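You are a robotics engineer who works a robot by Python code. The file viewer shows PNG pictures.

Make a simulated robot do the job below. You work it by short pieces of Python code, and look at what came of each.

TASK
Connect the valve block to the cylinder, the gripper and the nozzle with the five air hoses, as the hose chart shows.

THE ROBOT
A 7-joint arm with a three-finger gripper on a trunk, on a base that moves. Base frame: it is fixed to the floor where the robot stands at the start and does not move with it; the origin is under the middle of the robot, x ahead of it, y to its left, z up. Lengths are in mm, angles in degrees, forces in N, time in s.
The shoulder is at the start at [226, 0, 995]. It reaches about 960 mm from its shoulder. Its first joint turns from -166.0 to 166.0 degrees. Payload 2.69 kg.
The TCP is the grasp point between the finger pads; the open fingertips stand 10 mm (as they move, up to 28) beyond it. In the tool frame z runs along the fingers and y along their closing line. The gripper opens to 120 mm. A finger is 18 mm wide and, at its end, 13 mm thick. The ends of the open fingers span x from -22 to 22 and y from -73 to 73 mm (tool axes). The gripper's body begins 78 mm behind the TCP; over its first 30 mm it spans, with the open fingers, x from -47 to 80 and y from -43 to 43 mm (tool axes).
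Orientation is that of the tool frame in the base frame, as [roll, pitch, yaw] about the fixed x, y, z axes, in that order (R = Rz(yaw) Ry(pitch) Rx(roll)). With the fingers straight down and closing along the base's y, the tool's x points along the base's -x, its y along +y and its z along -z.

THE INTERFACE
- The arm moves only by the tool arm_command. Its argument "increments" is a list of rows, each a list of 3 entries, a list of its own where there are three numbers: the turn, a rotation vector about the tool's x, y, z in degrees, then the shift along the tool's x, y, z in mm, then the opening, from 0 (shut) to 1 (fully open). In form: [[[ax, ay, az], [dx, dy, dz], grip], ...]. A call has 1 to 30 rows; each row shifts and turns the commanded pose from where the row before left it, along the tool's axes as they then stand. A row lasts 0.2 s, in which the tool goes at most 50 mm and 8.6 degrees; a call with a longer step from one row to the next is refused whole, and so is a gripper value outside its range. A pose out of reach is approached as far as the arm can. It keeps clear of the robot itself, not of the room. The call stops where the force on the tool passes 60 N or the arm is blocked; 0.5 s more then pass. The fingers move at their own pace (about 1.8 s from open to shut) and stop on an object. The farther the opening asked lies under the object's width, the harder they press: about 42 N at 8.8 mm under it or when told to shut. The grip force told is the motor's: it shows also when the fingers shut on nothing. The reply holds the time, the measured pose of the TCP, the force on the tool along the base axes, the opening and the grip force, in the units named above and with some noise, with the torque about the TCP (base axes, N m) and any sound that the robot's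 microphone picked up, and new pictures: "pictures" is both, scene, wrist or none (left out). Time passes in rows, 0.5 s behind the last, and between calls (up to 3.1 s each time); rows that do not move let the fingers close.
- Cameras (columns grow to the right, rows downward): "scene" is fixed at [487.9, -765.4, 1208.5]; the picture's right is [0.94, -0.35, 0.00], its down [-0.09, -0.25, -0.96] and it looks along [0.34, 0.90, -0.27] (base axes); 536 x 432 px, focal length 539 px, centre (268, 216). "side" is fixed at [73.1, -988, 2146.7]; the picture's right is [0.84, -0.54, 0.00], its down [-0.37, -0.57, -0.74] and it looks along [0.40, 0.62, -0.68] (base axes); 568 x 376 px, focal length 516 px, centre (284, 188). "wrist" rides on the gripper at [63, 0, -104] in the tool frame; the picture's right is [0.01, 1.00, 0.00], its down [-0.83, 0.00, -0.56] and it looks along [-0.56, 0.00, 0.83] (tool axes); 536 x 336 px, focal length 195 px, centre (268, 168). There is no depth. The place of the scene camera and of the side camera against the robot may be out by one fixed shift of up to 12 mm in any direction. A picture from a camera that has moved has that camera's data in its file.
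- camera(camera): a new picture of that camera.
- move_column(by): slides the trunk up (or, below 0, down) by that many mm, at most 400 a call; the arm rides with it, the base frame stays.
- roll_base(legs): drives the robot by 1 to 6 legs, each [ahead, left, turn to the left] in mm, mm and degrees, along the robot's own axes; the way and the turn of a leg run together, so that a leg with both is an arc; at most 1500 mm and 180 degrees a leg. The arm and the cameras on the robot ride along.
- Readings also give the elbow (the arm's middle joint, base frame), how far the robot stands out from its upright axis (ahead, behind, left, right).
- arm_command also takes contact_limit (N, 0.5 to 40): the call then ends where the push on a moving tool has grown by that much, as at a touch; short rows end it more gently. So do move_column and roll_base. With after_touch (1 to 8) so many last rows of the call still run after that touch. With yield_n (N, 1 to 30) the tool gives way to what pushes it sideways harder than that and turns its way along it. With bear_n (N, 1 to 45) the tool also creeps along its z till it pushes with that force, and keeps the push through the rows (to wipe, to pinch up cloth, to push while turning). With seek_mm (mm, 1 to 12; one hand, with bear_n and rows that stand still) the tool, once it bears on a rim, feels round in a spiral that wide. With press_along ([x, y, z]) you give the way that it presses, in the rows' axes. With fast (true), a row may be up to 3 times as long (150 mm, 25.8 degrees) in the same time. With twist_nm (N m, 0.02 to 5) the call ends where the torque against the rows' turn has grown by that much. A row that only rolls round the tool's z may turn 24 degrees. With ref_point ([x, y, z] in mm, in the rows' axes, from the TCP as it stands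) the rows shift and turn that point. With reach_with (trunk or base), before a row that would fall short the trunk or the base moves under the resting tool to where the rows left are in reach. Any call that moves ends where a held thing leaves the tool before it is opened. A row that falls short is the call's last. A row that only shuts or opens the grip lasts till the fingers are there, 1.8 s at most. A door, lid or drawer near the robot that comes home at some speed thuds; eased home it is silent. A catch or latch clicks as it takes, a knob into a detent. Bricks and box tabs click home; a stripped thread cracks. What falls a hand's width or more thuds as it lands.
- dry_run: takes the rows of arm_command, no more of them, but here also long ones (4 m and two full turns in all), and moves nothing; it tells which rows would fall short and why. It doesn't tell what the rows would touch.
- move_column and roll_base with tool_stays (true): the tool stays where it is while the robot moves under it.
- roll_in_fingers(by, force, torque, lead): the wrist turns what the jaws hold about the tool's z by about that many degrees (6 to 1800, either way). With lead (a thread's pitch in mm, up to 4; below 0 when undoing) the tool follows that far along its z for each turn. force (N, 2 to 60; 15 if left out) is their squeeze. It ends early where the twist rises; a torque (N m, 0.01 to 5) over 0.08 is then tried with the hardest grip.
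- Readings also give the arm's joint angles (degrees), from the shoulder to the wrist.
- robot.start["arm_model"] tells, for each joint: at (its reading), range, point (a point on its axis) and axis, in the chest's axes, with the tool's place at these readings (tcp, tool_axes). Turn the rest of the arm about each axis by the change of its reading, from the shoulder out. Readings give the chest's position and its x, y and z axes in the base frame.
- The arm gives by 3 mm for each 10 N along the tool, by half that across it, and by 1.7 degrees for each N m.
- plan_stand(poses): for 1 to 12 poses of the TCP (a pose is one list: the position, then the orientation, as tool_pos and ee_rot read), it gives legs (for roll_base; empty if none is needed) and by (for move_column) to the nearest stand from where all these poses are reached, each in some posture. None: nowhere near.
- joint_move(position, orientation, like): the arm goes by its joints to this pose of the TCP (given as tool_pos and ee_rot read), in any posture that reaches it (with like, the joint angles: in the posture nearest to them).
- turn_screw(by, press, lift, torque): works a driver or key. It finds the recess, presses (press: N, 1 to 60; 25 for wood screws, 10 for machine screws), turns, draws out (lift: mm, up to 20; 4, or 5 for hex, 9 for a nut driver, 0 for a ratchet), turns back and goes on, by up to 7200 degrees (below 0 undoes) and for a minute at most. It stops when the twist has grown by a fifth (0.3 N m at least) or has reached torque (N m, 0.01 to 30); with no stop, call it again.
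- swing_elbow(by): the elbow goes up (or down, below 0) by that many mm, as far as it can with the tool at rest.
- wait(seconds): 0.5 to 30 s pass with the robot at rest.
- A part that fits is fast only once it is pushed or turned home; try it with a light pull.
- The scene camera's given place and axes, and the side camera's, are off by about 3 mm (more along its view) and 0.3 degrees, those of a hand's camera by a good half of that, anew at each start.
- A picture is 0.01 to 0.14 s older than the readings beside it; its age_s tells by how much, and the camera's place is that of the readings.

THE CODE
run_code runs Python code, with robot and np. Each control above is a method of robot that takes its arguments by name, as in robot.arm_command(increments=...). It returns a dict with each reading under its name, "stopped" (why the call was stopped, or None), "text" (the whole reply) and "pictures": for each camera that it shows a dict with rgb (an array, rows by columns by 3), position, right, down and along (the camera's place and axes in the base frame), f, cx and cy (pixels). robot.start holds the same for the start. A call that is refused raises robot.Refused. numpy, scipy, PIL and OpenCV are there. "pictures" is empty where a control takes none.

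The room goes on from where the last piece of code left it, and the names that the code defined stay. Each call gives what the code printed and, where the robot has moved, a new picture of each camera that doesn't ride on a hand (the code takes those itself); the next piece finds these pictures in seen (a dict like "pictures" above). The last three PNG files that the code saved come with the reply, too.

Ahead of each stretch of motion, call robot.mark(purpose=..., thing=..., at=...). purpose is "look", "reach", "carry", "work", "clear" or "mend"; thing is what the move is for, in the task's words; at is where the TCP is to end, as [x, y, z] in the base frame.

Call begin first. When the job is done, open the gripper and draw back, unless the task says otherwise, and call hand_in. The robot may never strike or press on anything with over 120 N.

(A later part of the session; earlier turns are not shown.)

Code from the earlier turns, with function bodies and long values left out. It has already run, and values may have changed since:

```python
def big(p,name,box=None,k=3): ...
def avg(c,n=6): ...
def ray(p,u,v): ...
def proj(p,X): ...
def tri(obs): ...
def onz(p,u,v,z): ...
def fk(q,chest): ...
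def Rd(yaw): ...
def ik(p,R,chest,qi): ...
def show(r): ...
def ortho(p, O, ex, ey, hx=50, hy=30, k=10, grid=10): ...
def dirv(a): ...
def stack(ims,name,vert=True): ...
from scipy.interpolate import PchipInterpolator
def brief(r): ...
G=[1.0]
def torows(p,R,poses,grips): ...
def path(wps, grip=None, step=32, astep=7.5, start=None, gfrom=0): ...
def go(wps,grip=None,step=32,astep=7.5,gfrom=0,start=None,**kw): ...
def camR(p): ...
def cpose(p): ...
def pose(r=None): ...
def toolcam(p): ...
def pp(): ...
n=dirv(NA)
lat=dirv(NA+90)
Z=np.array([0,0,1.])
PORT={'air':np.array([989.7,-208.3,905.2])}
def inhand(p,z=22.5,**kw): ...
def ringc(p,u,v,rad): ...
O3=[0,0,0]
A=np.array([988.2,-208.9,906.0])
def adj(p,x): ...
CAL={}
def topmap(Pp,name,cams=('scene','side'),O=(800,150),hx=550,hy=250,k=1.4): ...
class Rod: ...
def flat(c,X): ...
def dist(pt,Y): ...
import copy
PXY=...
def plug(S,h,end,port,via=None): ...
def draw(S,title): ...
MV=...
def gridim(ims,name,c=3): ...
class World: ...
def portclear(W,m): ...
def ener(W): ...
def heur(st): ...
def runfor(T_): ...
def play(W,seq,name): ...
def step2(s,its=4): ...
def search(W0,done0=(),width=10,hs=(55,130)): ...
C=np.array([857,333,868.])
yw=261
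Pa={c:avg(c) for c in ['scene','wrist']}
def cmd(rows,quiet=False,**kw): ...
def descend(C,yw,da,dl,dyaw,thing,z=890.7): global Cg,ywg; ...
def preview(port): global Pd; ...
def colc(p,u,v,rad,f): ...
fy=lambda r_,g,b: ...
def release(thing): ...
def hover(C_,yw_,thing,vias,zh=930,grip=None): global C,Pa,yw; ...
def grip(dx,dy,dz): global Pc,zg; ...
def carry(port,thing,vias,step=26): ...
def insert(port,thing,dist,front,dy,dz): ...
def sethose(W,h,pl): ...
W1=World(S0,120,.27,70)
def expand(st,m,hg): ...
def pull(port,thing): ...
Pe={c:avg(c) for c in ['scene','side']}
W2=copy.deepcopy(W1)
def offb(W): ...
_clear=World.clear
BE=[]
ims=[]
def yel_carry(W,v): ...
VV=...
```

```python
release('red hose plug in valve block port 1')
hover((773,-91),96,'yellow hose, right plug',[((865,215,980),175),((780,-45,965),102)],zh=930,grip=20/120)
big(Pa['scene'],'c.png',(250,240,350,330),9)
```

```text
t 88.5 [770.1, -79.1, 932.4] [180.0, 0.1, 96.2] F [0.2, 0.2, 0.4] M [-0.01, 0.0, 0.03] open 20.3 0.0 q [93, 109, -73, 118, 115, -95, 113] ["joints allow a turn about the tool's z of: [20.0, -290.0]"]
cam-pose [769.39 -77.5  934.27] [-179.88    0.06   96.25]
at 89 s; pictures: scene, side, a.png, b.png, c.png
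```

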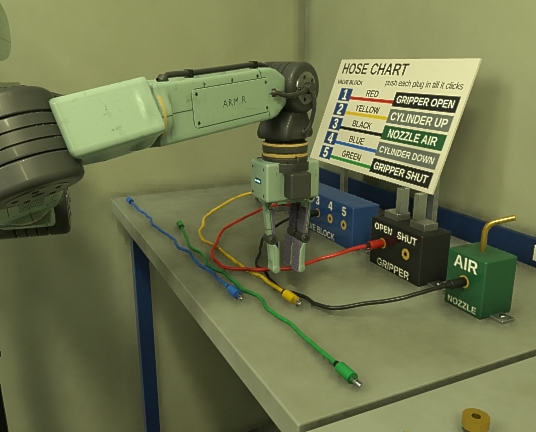

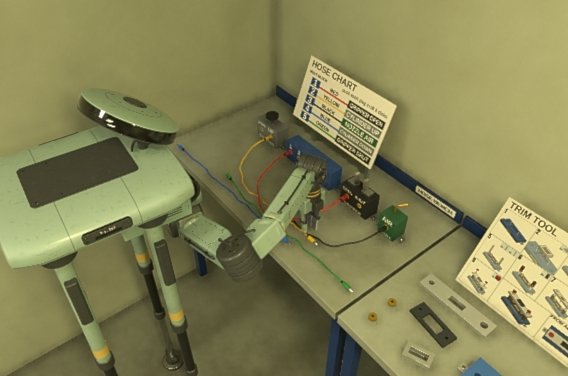

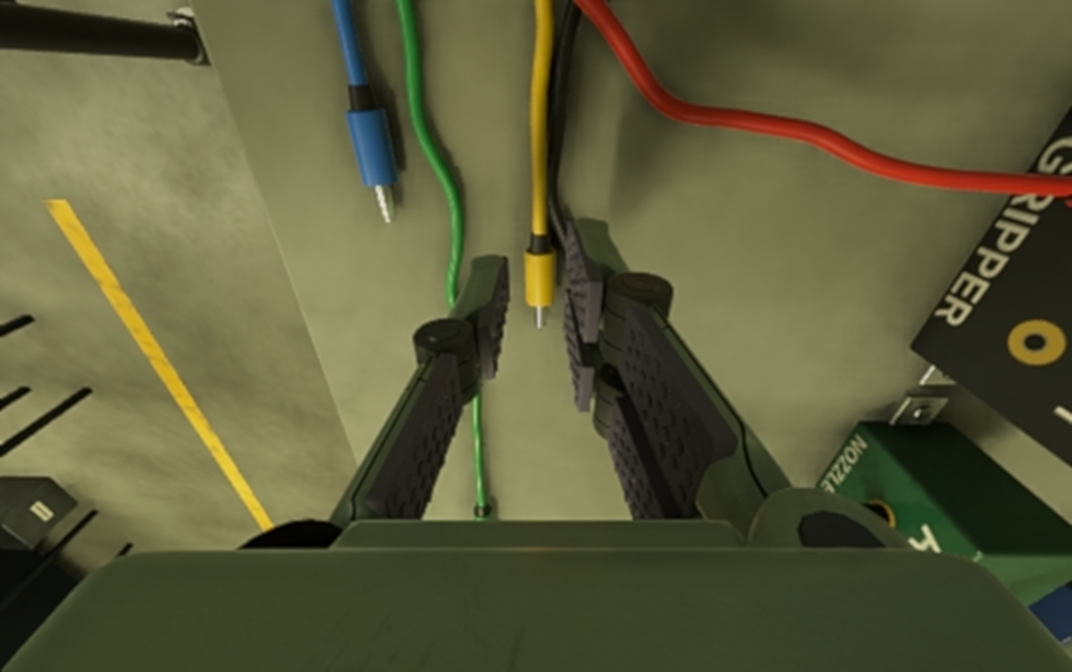

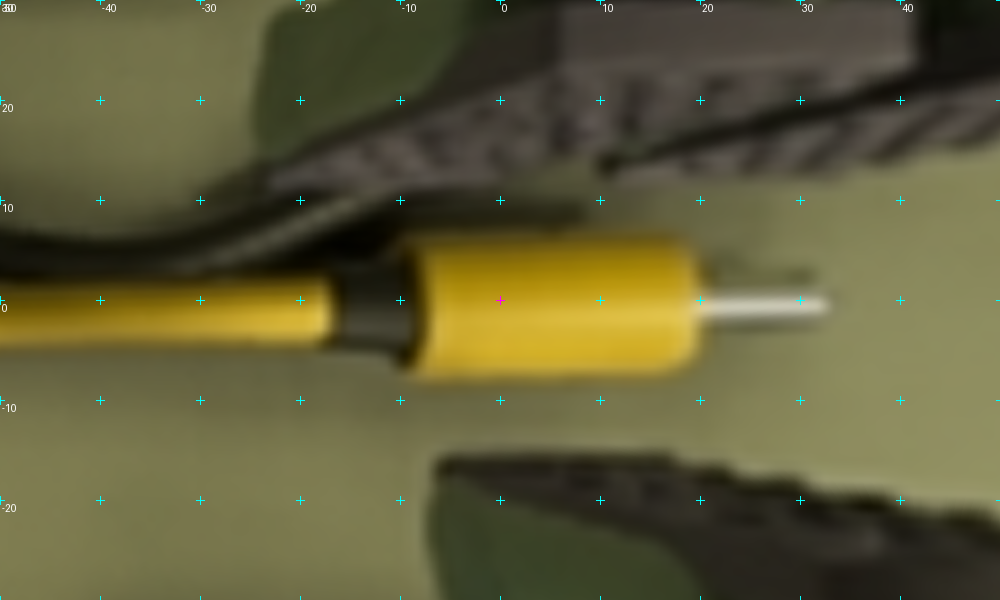

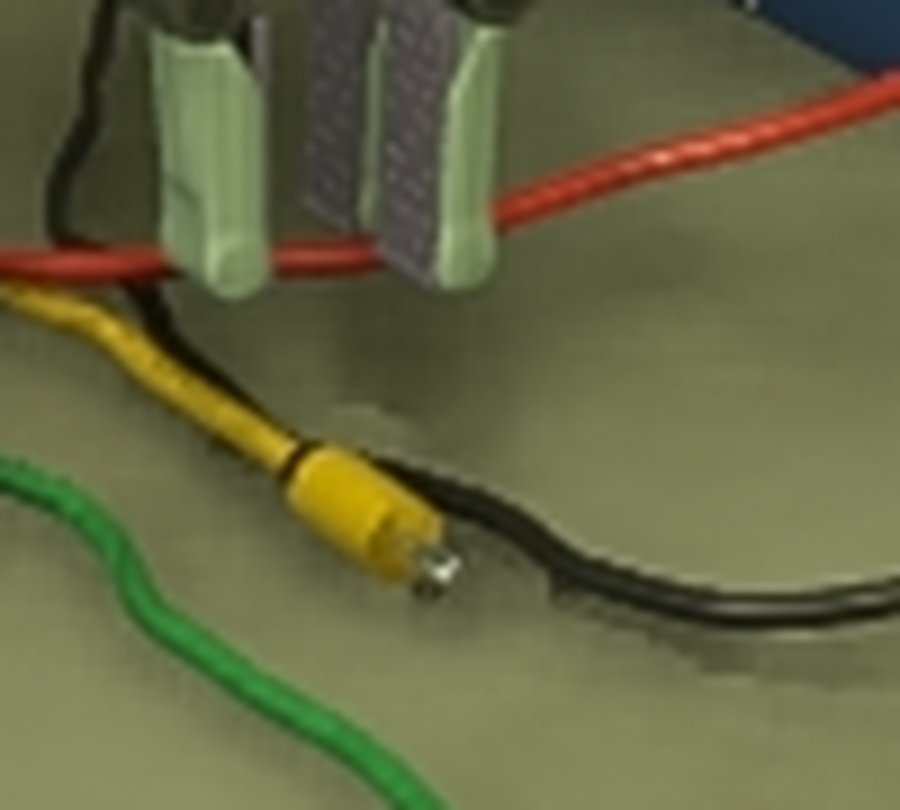

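```python
Cc=C-dirv(yw)*30-3*Z
stack([ortho(p,Cc,-dirv(yw),-dirv(yw+90),hx=90,hy=50,k=5) for p in (adj(Pe['scene'],CAL['scene']),adj(Pe['side'],CAL['side']),Pa['wrist'])],'a.png')
```

```text
at 89 s; pictures: a.png
```

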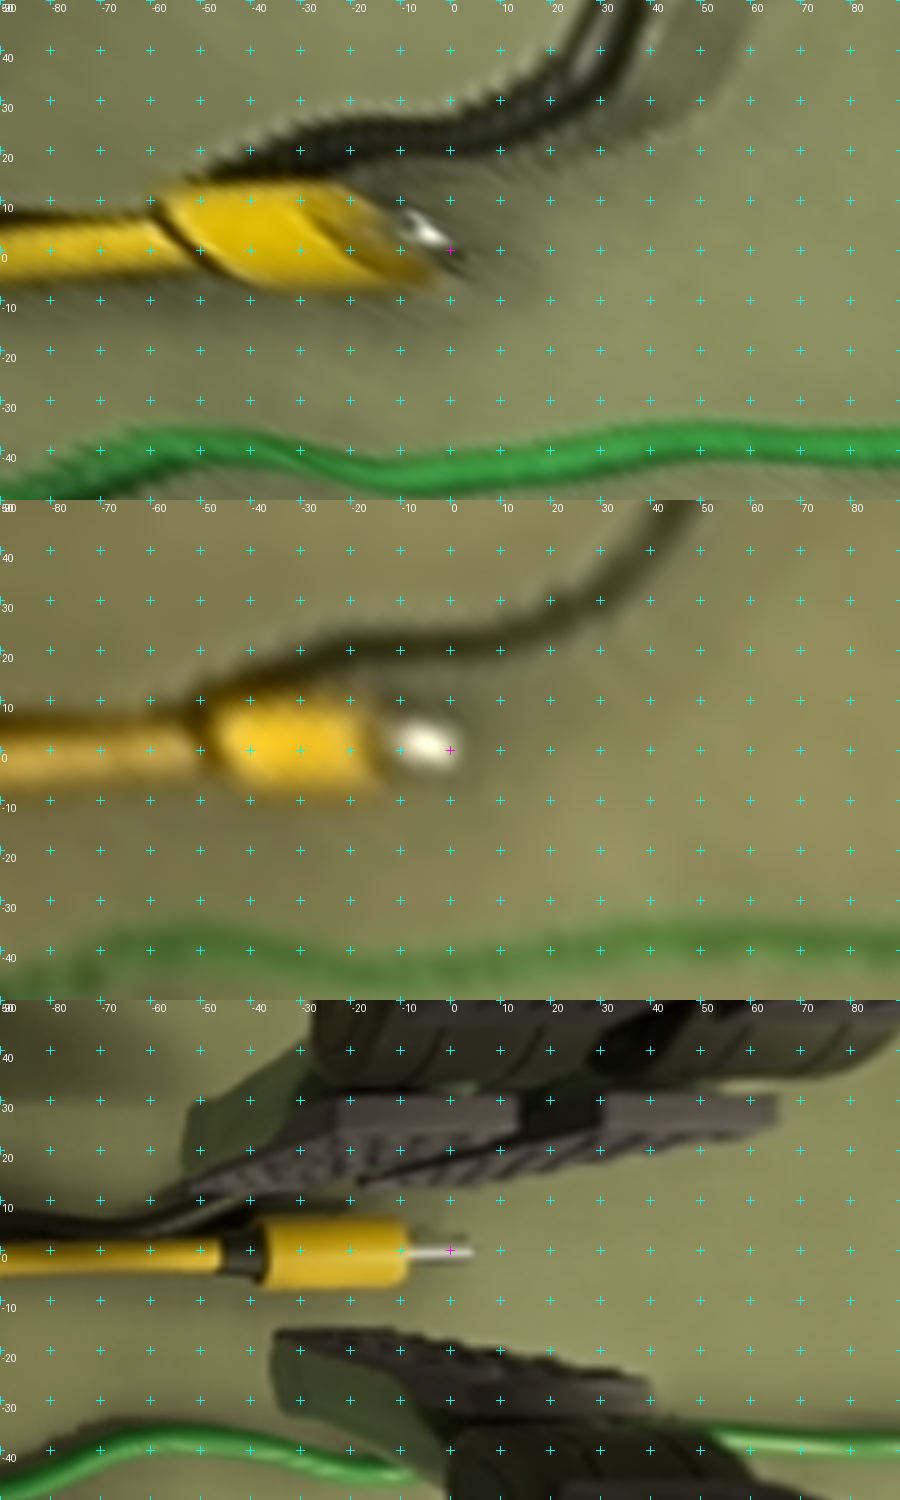

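```python
def PL(a,l,z): 
    X=C-dirv(yw)*a-dirv(yw+90)*l;X[2]=z;return X
robot.mark(purpose='reach',thing='yellow hose, right plug',at=PL(-6.5,-1,890.5).tolist())
r=go([(PL(56,-8,906),96.5),(PL(58,-6,890.3),96.5)],step=14,contact_limit=5);pp()
Pb=avg('wrist');big(Pb,'a.png',k=2)
stack([ortho(toolcam(Pb),(25,0,22.5),(-1,0,0),(0,1,0),hx=60,hy=40,k=8)],'b.png')
```

```text
t 93.2 [772.6, -153.2, 888.0] [180.0, 0.1, 96.3] F [-0.5, 1.1, 1.7] M [0.08, -0.07, 0.02] open 20.3 0.1 q [96, 104, -79, 114, 107, -94, 103] ["joints allow a turn about the tool's z of: [70.0, -270.0]", "stopped in row 8: the force on the tool changed by as much as was asked; the commanded pose now lies on the row's line, as far along as the tool got"]
cam-pose [ 773.75 -151.06  889.02] [179.98   0.11  96.23]
at 93 s; pictures: scene, side, a.png, b.png
```

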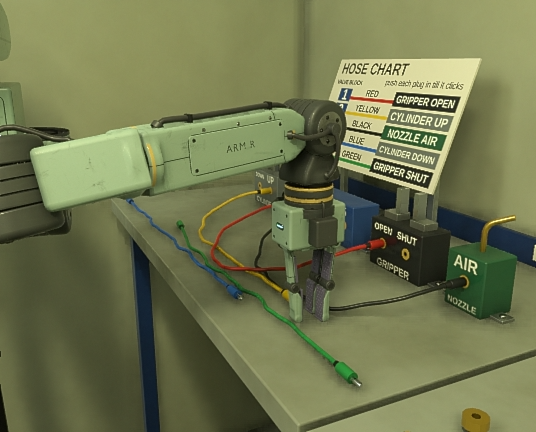

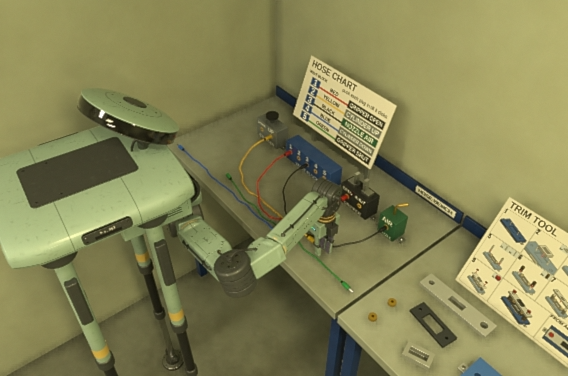

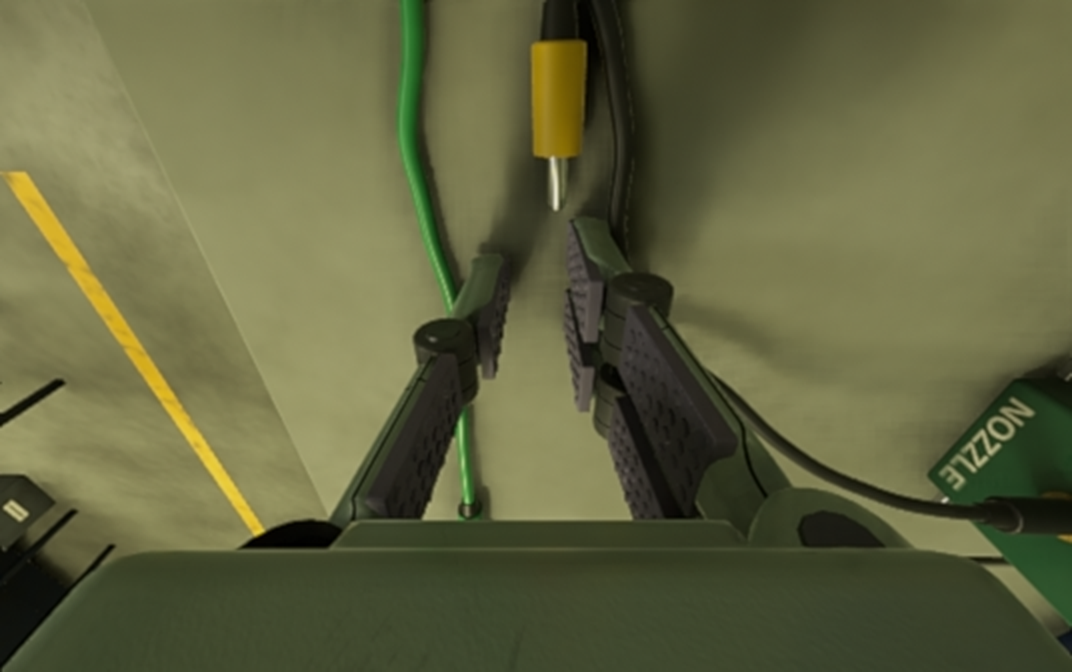

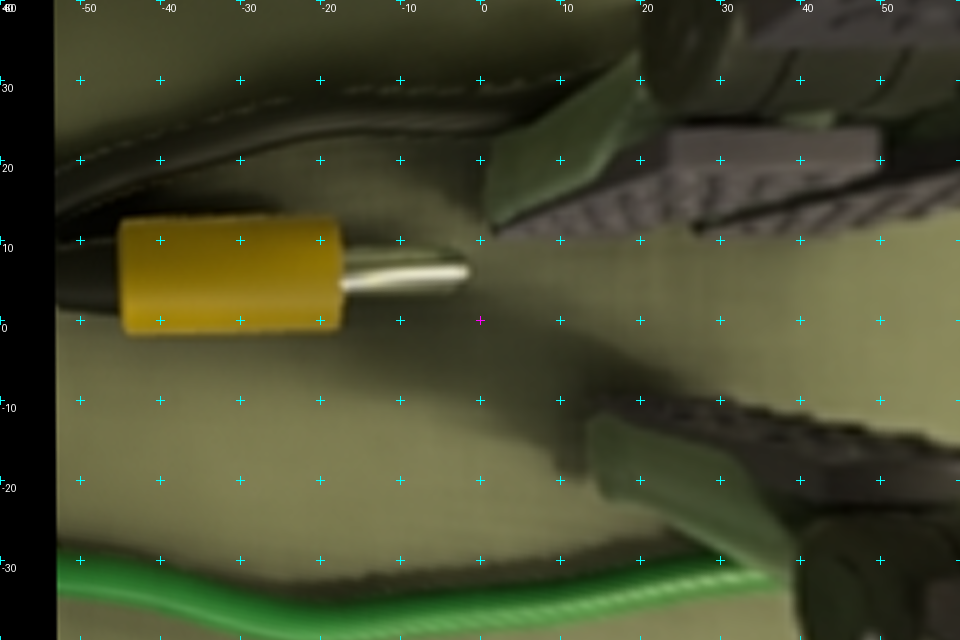

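```python
g=G[0]
r=cmd([[O3,[4,3.0,-1.4],g],[O3,[9,2.6,0],g]]+[[O3,[12,0,0],g]]*4+[[O3,[5.3,-0.3,0],g]],contact_limit=6);pp()
Pb=avg('wrist');big(Pb,'a.png',k=2)
stack([inhand(Pb)],'b.png');big(avg('scene'),'c.png',(250,240,350,330),8)
```

```text
t 96.3 [772.4, -86.9, 888.3] [-179.9, 0.2, 96.2] F [0.4, -0.1, 0.0] M [-0.02, -0.01, 0.01] open 20.3 0.1 q [92, 105, -78, 120, 109, -92, 114] ["joints allow a turn about the tool's z of: [50.0, -290.0]"]
cam-pose [773.04 -85.27 888.78] [-179.87    0.26   96.18]
at 96 s; pictures: scene, side, a.png, b.png, c.png
```

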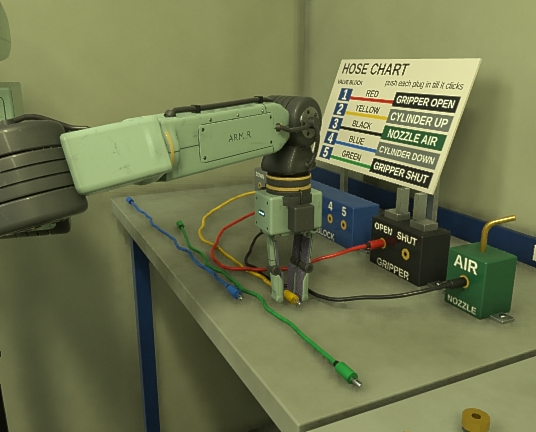

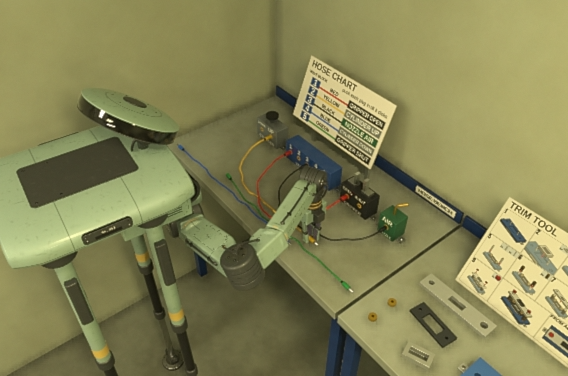

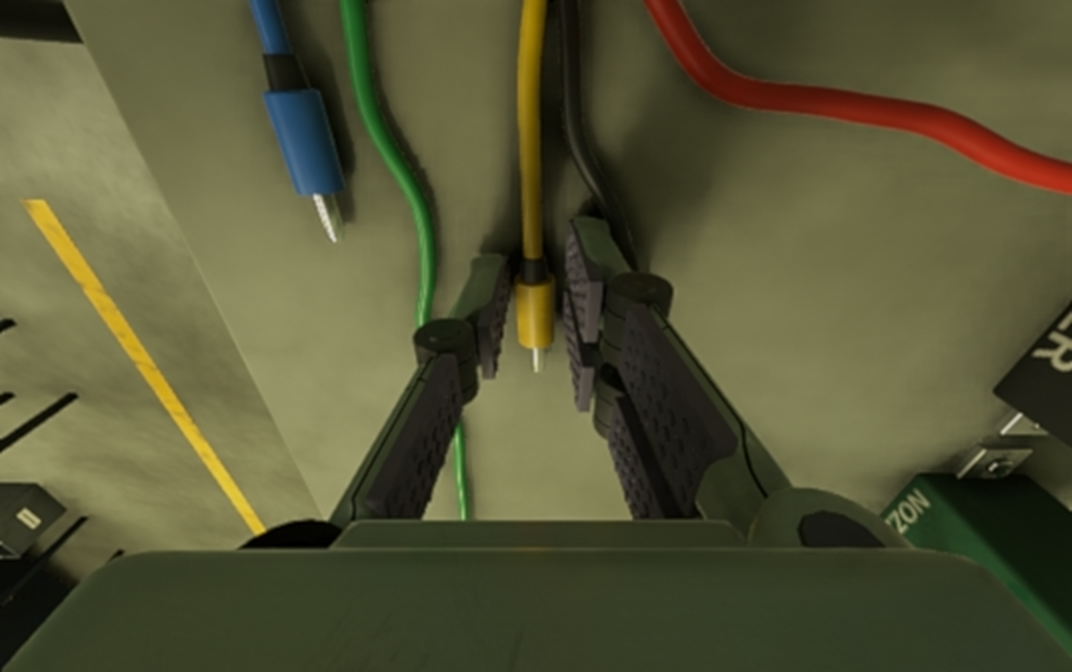

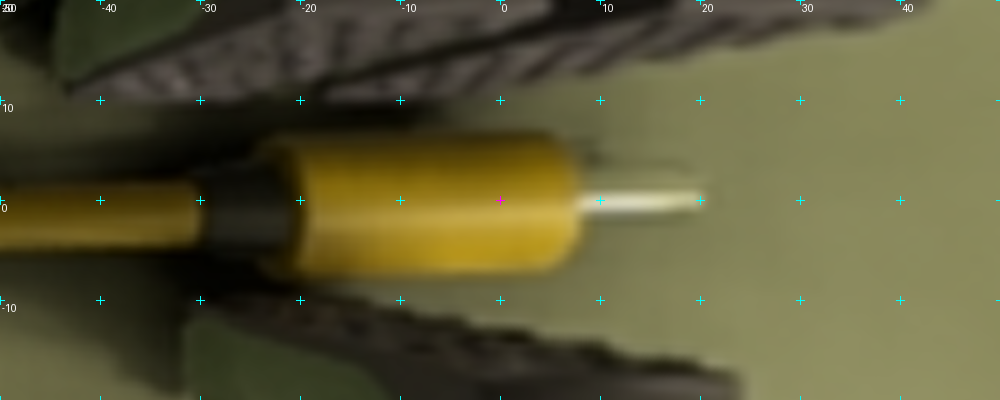

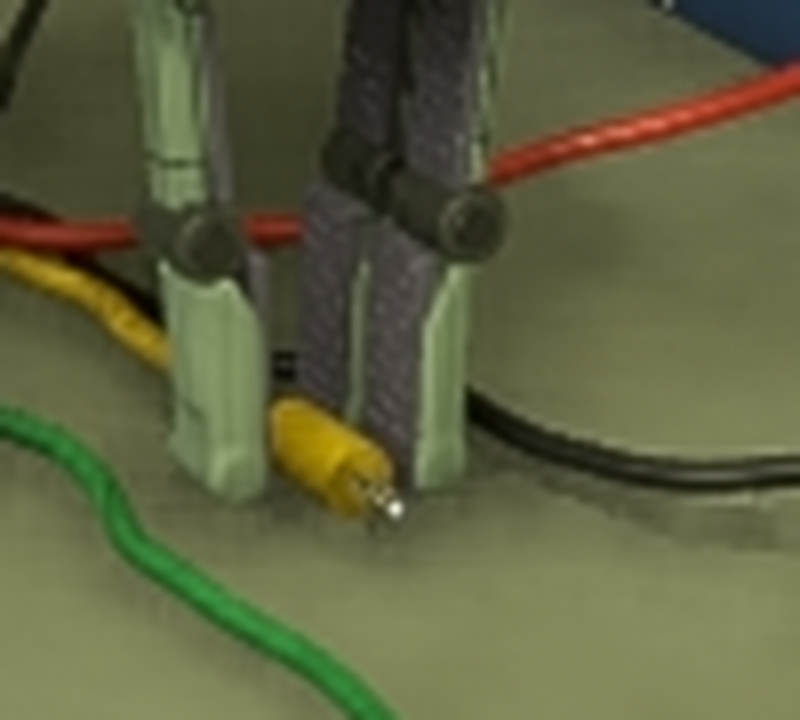

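```python
grip(0.3,-0.3,-0.8)
def carry_chk(W,m,wps,snap=()):
    i,j=W.ends(m);d=W.X[i]-W.X[j];Wp=np.array([[*W.X[i],np.degrees(np.arctan2(d[1],d[0]))]]+[list(w) for w in wps],float)
    u=np.r_[0,np.cumsum(np.linalg.norm(np.diff(Wp,axis=0)*[1,1,1,2],axis=1))];Q=PchipInterpolator(u,Wp)(np.linspace(0,u[-1],int(u[-1]/2)));mn=(99,);ims=[];xmin=999
    a=W.seg[W.seg//33!=i//33]
    for k,x in enumerate(Q):
        W.fix[i]=x[:3];W.fix[j]=x[:3]-20*dirv(x[3]);W.step()
        P_=np.concatenate([W.X[a],(W.X[a]+W.X[a+1])/2])-x[:3];al=P_@dirv(x[3]);la=P_@dirv(x[3]+90)
        dd=np.sqrt(np.clip(abs(al+11)-22,0,None)**2+np.clip(abs(la)-20,0,None)**2+np.clip(-7-P_[:,2],0,None)**2).min()-3
        if x[2]>30 and dd<mn[0]: mn=(round(dd,1),x.round().tolist())
        xmin=min(xmin,((W.X-A)@n)[i//33*33:i//33*33+33].min())
        if any(k==int(f*(len(Q)-1)) for f in snap): ims.append(W.img(str(x.round())))
    return mn,round(xmin),ims
P_=np.array([*PXY['v2'],45.]);tail=[(*(P_-37*n),5),(*(P_-13*n),5)]
VV={'A':[(785,-60,55,-70),(890,170,66,-12),(902,222,62,2)],
    'C':[(805,-85,55,-68),(850,-20,80,-45),(895,170,70,-10),(902,225,64,2)],
    'D':[(810,-88,50,-62),(875,-25,75,-30),(905,170,70,-5),(904,228,64,3)]}
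ims=[]
for vn in VV:
    for L_,mu_ in((100,.2),(120,.33),(150,.45)):
        W=copy.deepcopy(W2);W.K=W.K*(L_/120)**3;W.mu=mu_
        mn,xm,im=carry_chk(W,'yelR',VV[vn]+tail,(.3,.55,1) if L_==120 else ());ims+=im;print(vn,L_,mn,xm,W.X[W.ends('grnL')[0]].round())
gridim(ims,'a.png')
```

```text
t 97.4 [772.4, -85.6, 889.7] [-179.9, 0.3, 96.4] F [0.4, 0.1, 1.7] M [0.0, -0.03, 0.01] open 14.0 42.2 q [92, 105, -78, 120, 109, -93, 114] ["joints allow a turn about the tool's z of: [50.0, -290.0]"]
cam-pose [774.2  -84.88 889.74] [-179.93    0.22   96.23]
A 100 (np.float64(10.8), [898.0, 208.0, 64.0, -2.0]) -288 [647. 327.   6.]
A 120 (np.float64(10.4), [898.0, 208.0, 64.0, -2.0]) -288 [648. 327.   6.]
A 150 (np.float64(10.1), [898.0, 208.0, 64.0, -2.0]) -289 [646. 327.   6.]
C 100 (np.float64(13.8), [899.0, 208.0, 67.0, -2.0]) -285 [652. 328.   6.]
C 120 (np.float64(13.5), [899.0, 208.0, 67.0, -2.0]) -284 [653. 328.   6.]
C 150 (np.float64(13.2), [899.0, 208.0, 67.0, -2.0]) -287 [650. 328.   6.]
D 100 (np.float64(13.1), [904.0, 211.0, 67.0, 0.0]) -281 [656. 328.   6.]
D 120 (np.float64(13.1), [904.0, 211.0, 67.0, 0.0]) -279 [658. 329.   6.]
D 150 (np.float64(13.1), [904.0, 209.0, 68.0, -0.0]) -284 [653. 328.   6.]
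at 97 s; pictures: scene, side, a.png
```

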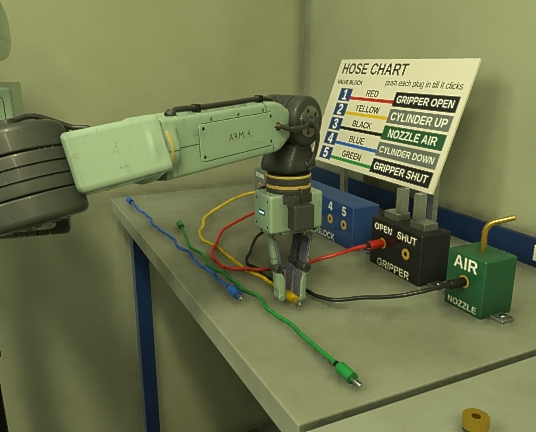

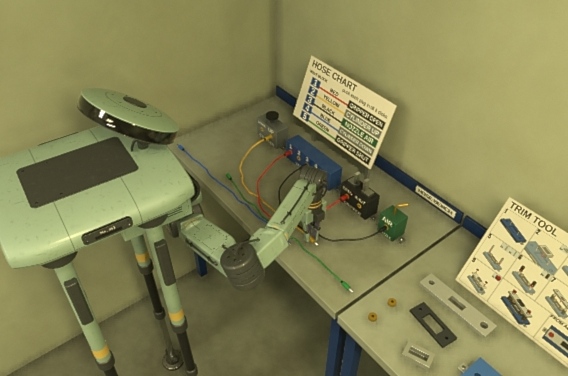

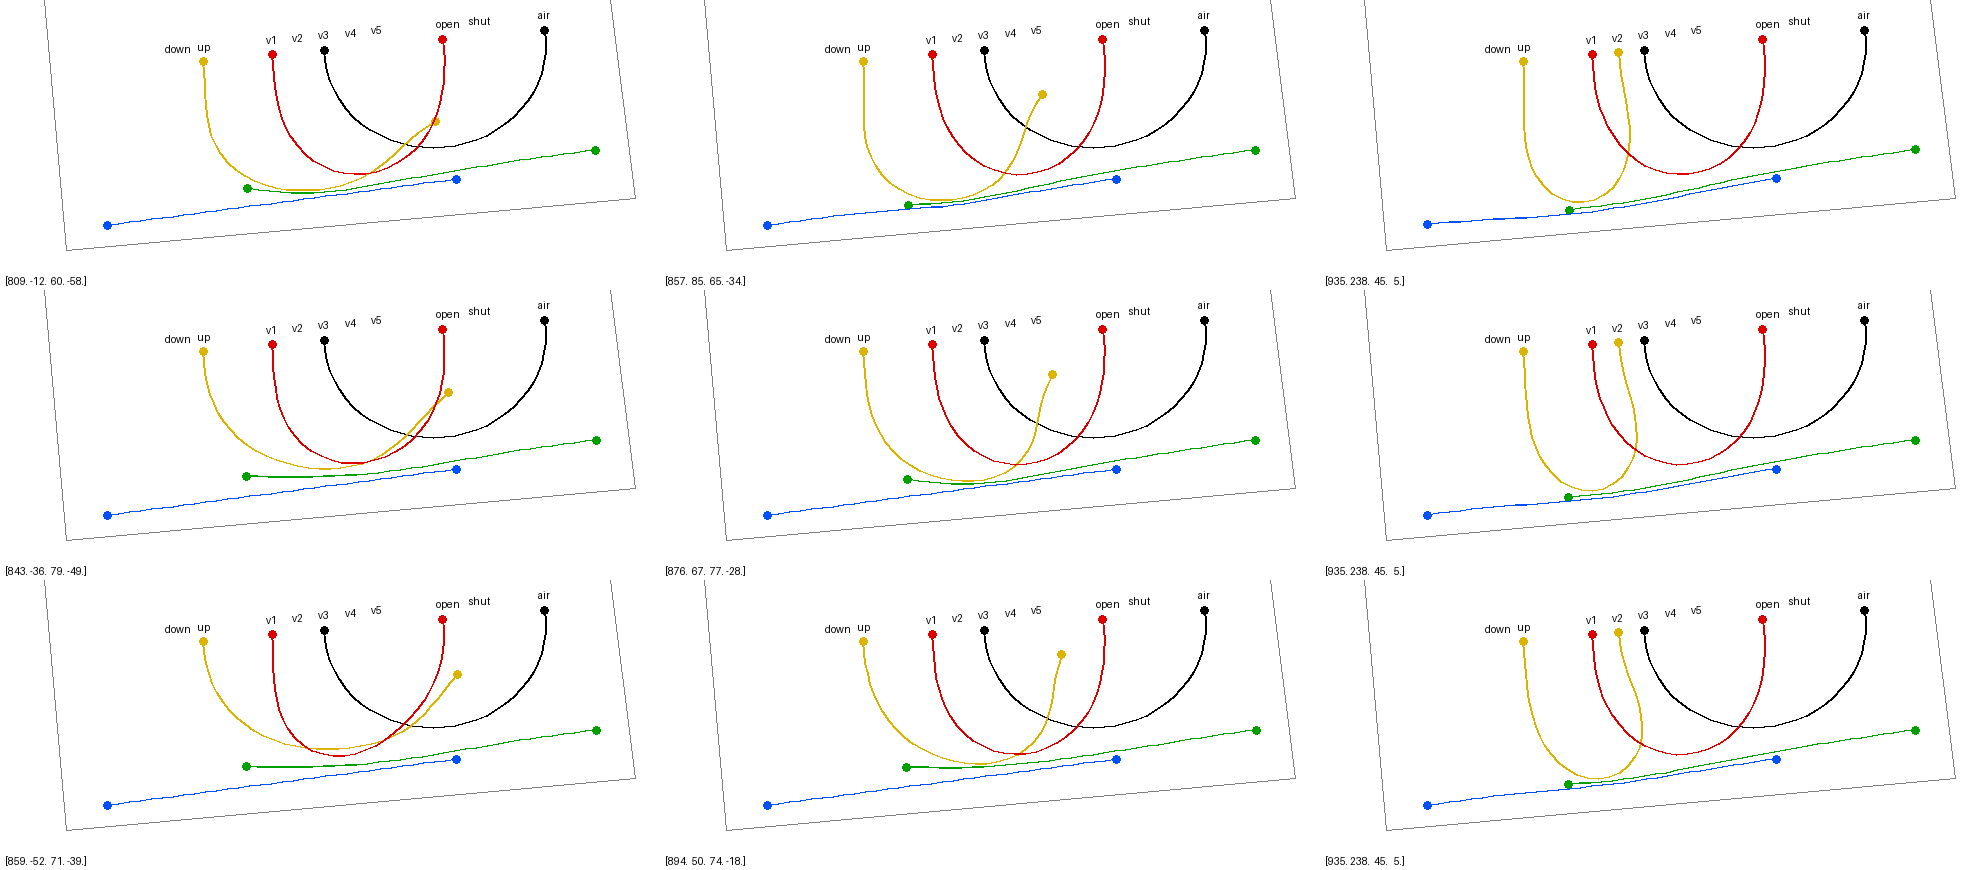

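```python
def tcpw(w): return (np.array([w[0],w[1],883+w[2]])-11*dirv(w[3]),180+w[3])
robot.mark(purpose='carry',thing='yellow hose plug to valve block port 2',at=(PORT['v2']-23.5*n+22.5*Z).tolist())
r=go([tcpw(w) for w in [(778,-95,24,-82),(805,-85,57,-68),(850,-20,80,-45),(874,60,78,-29)]],step=22,astep=6)
Pe={c:avg(c,3) for c in ['scene','side','wrist']};big(Pe['scene'],'a.png',(130,150,420,330),5);big(Pe['wrist'],'b.png',k=2)
```

```text
t 100.2 [861.7, 64.8, 962.0] [-180.0, -0.1, 150.9] F [0.8, 1.0, 0.4] M [-0.02, -0.02, 0.01] open 14.0 41.5 q [64, 108, -72, 107, 113, -100, 78] ["joints allow a turn about the tool's z of: [100.0, -250.0]"]
at 100 s; pictures: scene, side, a.png, b.png
```

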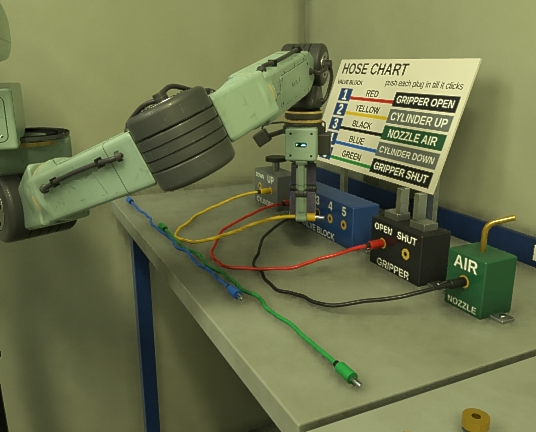

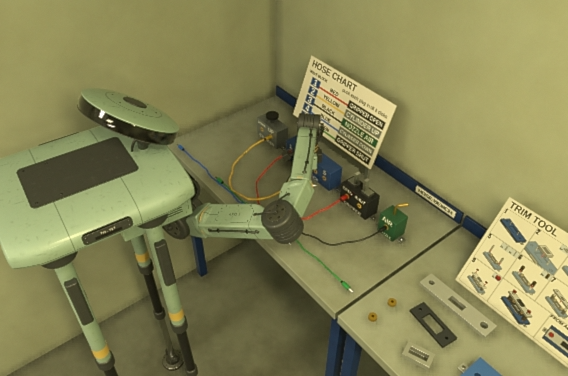

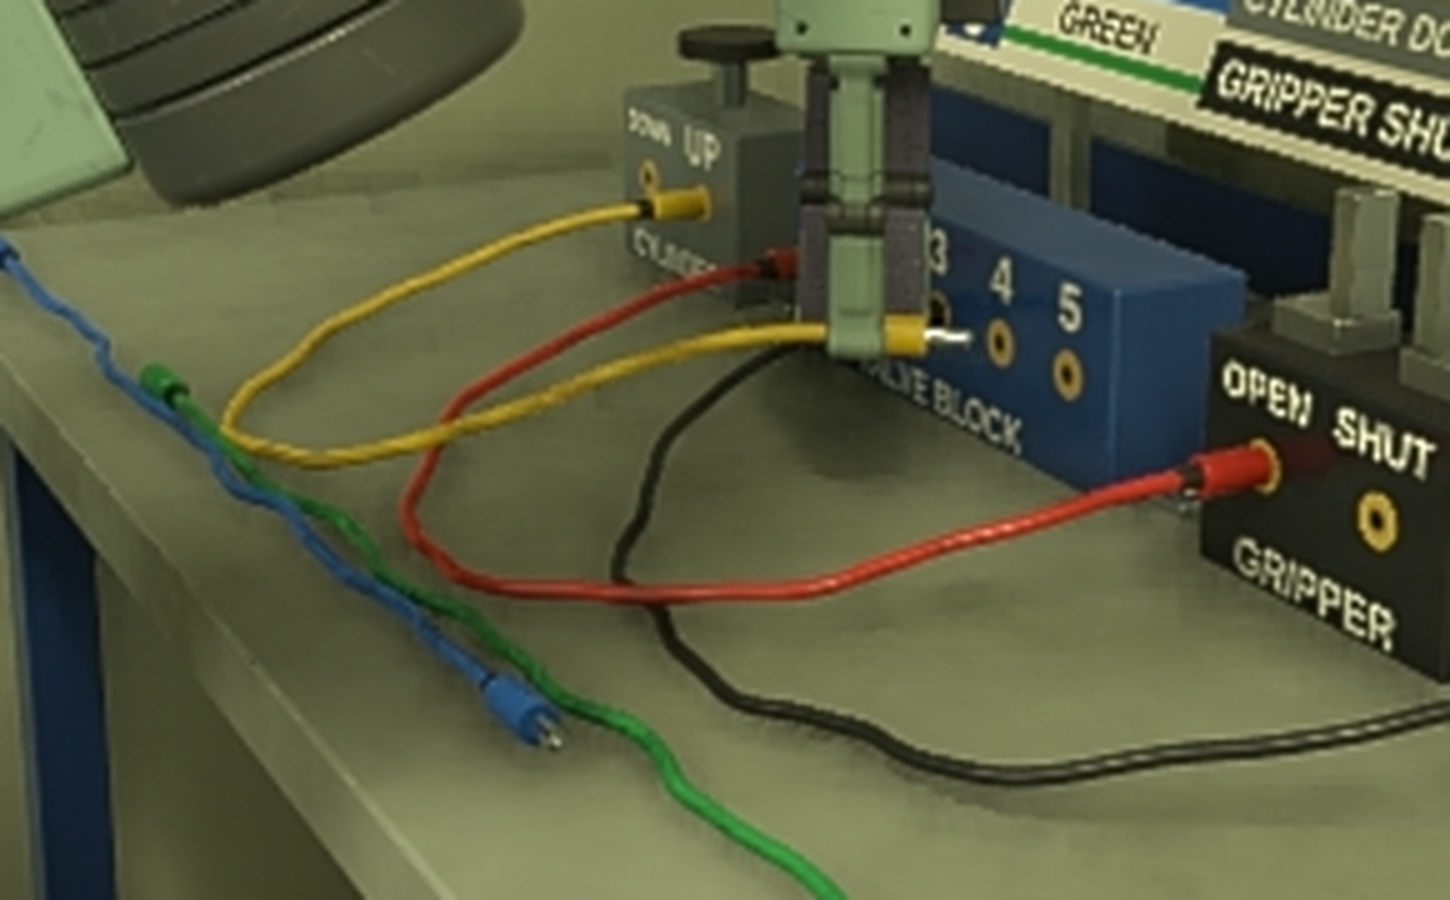

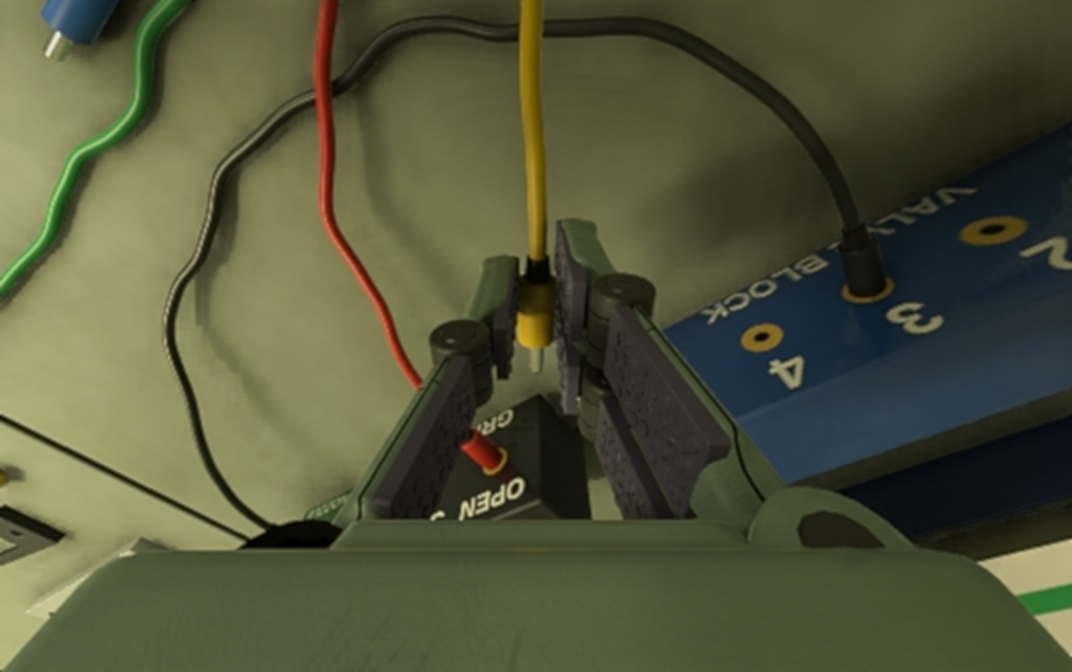

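```python
PORT['v2'][2]=905.4
carry('v2','yellow hose plug to valve block port 2',[tcpw(w) for w in [(906,155,72,-10),(905,229,66,3)]],step=22)
Pe={c:avg(c,3) for c in ['scene','side']};topmap(Pe,'c.png',cams=('scene',))
```

```text
t 102.6 [897.6, 229.8, 926.0] [-180.0, 0.0, -174.9] F [0.5, -0.1, 0.3] M [0.01, -0.03, 0.01] open 14.0 42.0 q [38, 106, -78, 100, 108, -98, 60] ["joints allow a turn about the tool's z of: [120.0, -230.0]"]
cam-pose [899.66 232.28 926.43] [-179.98    0.03 -174.94]
at 103 s; pictures: scene, side, a.png, b.png, c.png
```

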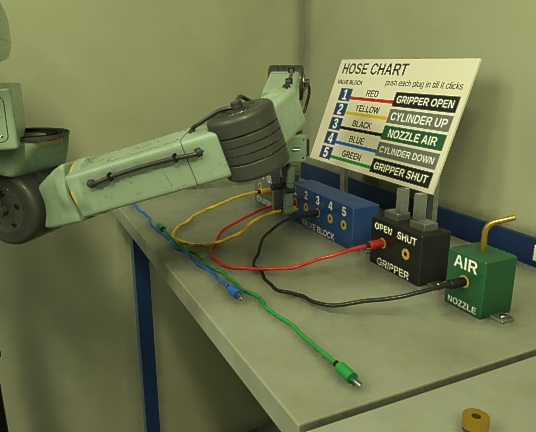

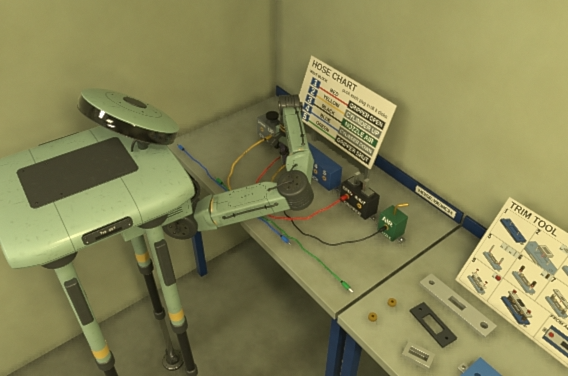

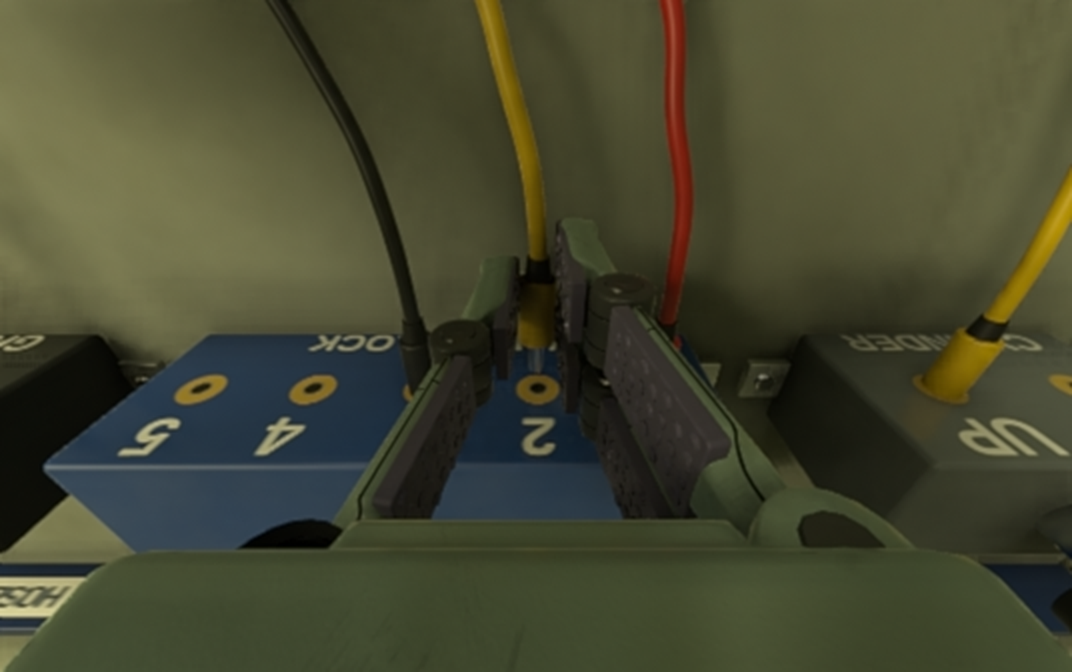

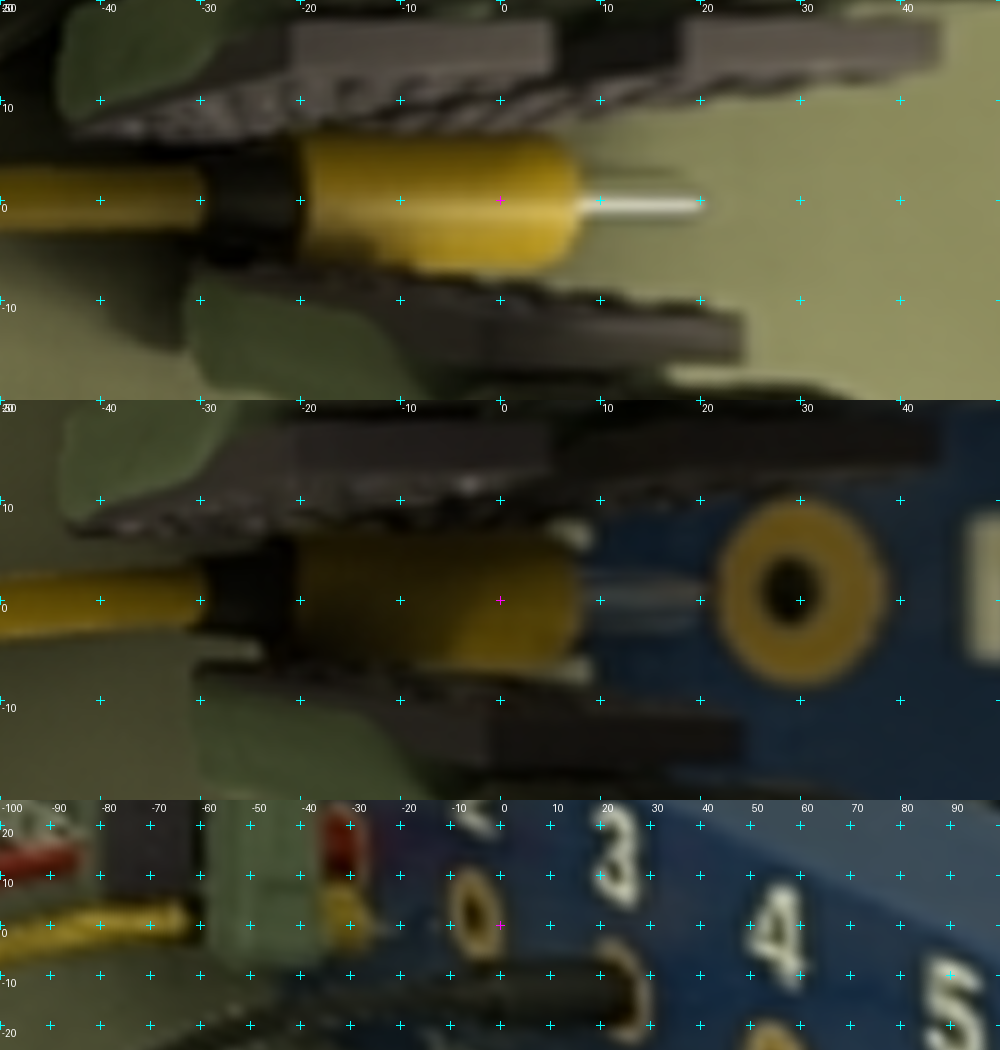

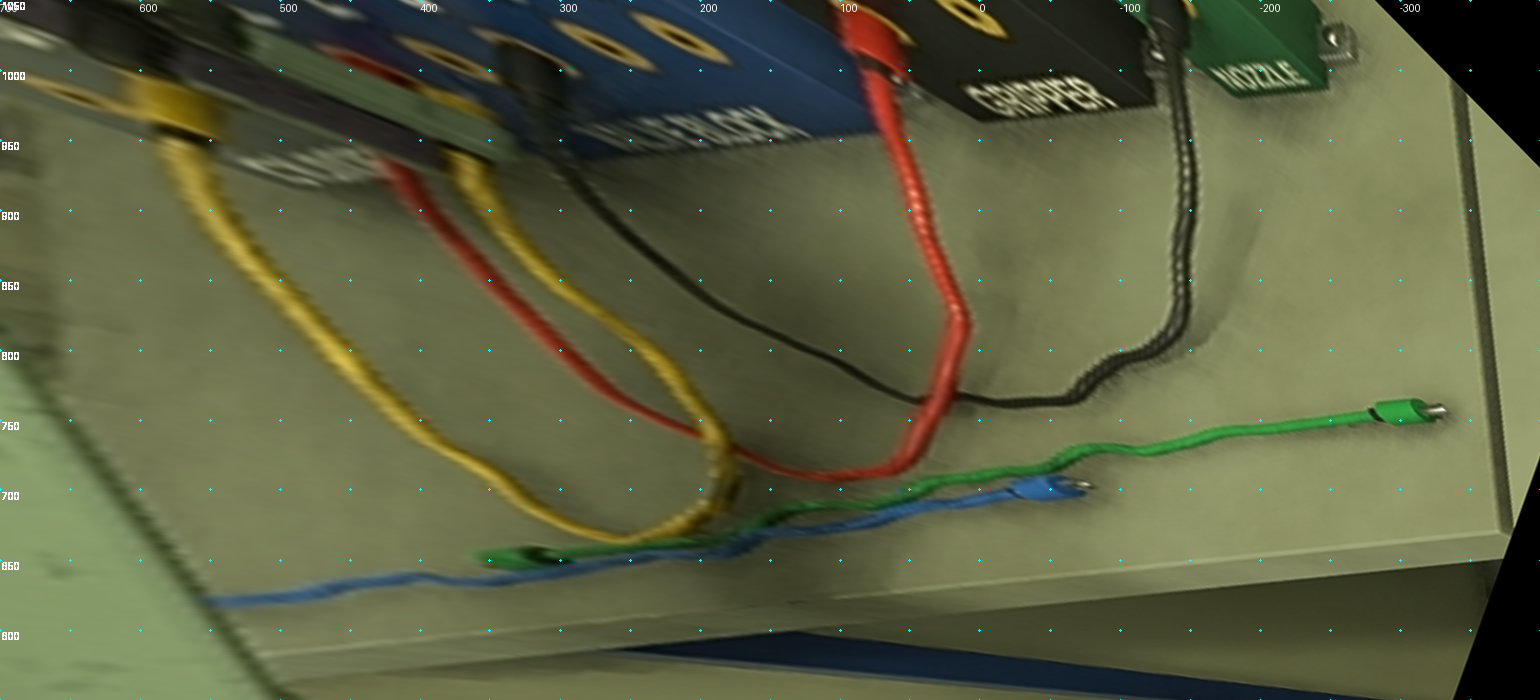

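```python
r=insert('v2','yellow hose plug in valve block port 2',28.0,7.4,0.6,-0.8)
Pe={c:avg(c) for c in ['scene','side']};topmap(Pe,'b.png')
```

```text
t 105.5 [924.7, 233.7, 928.3] [-179.8, -0.8, -174.9] F [-11.9, -3.1, -1.1] M [-0.1, 0.24, 0.01] open 14.0 41.9 q [35, 106, -80, 94, 107, -99, 56] ["joints allow a turn about the tool's z of: [120.0, -230.0]", 'heard: snap']
cam-pose [924.23 236.03 929.32] [-179.75   -0.72 -174.96]
t 106.6 [925.1, 234.2, 928.4] [-179.9, 0.4, -175.0] F [6.1, 0.4, -0.8] M [0.01, -0.12, 0.01] open 14.0 41.8 q [36, 106, -80, 95, 106, -98, 57] ['mean force: [5.88, 0.1, -1.08]', "joints allow a turn about the tool's z of: [120.0, -230.0]"]
at 107 s; pictures: scene, side, a.png, b.png
```

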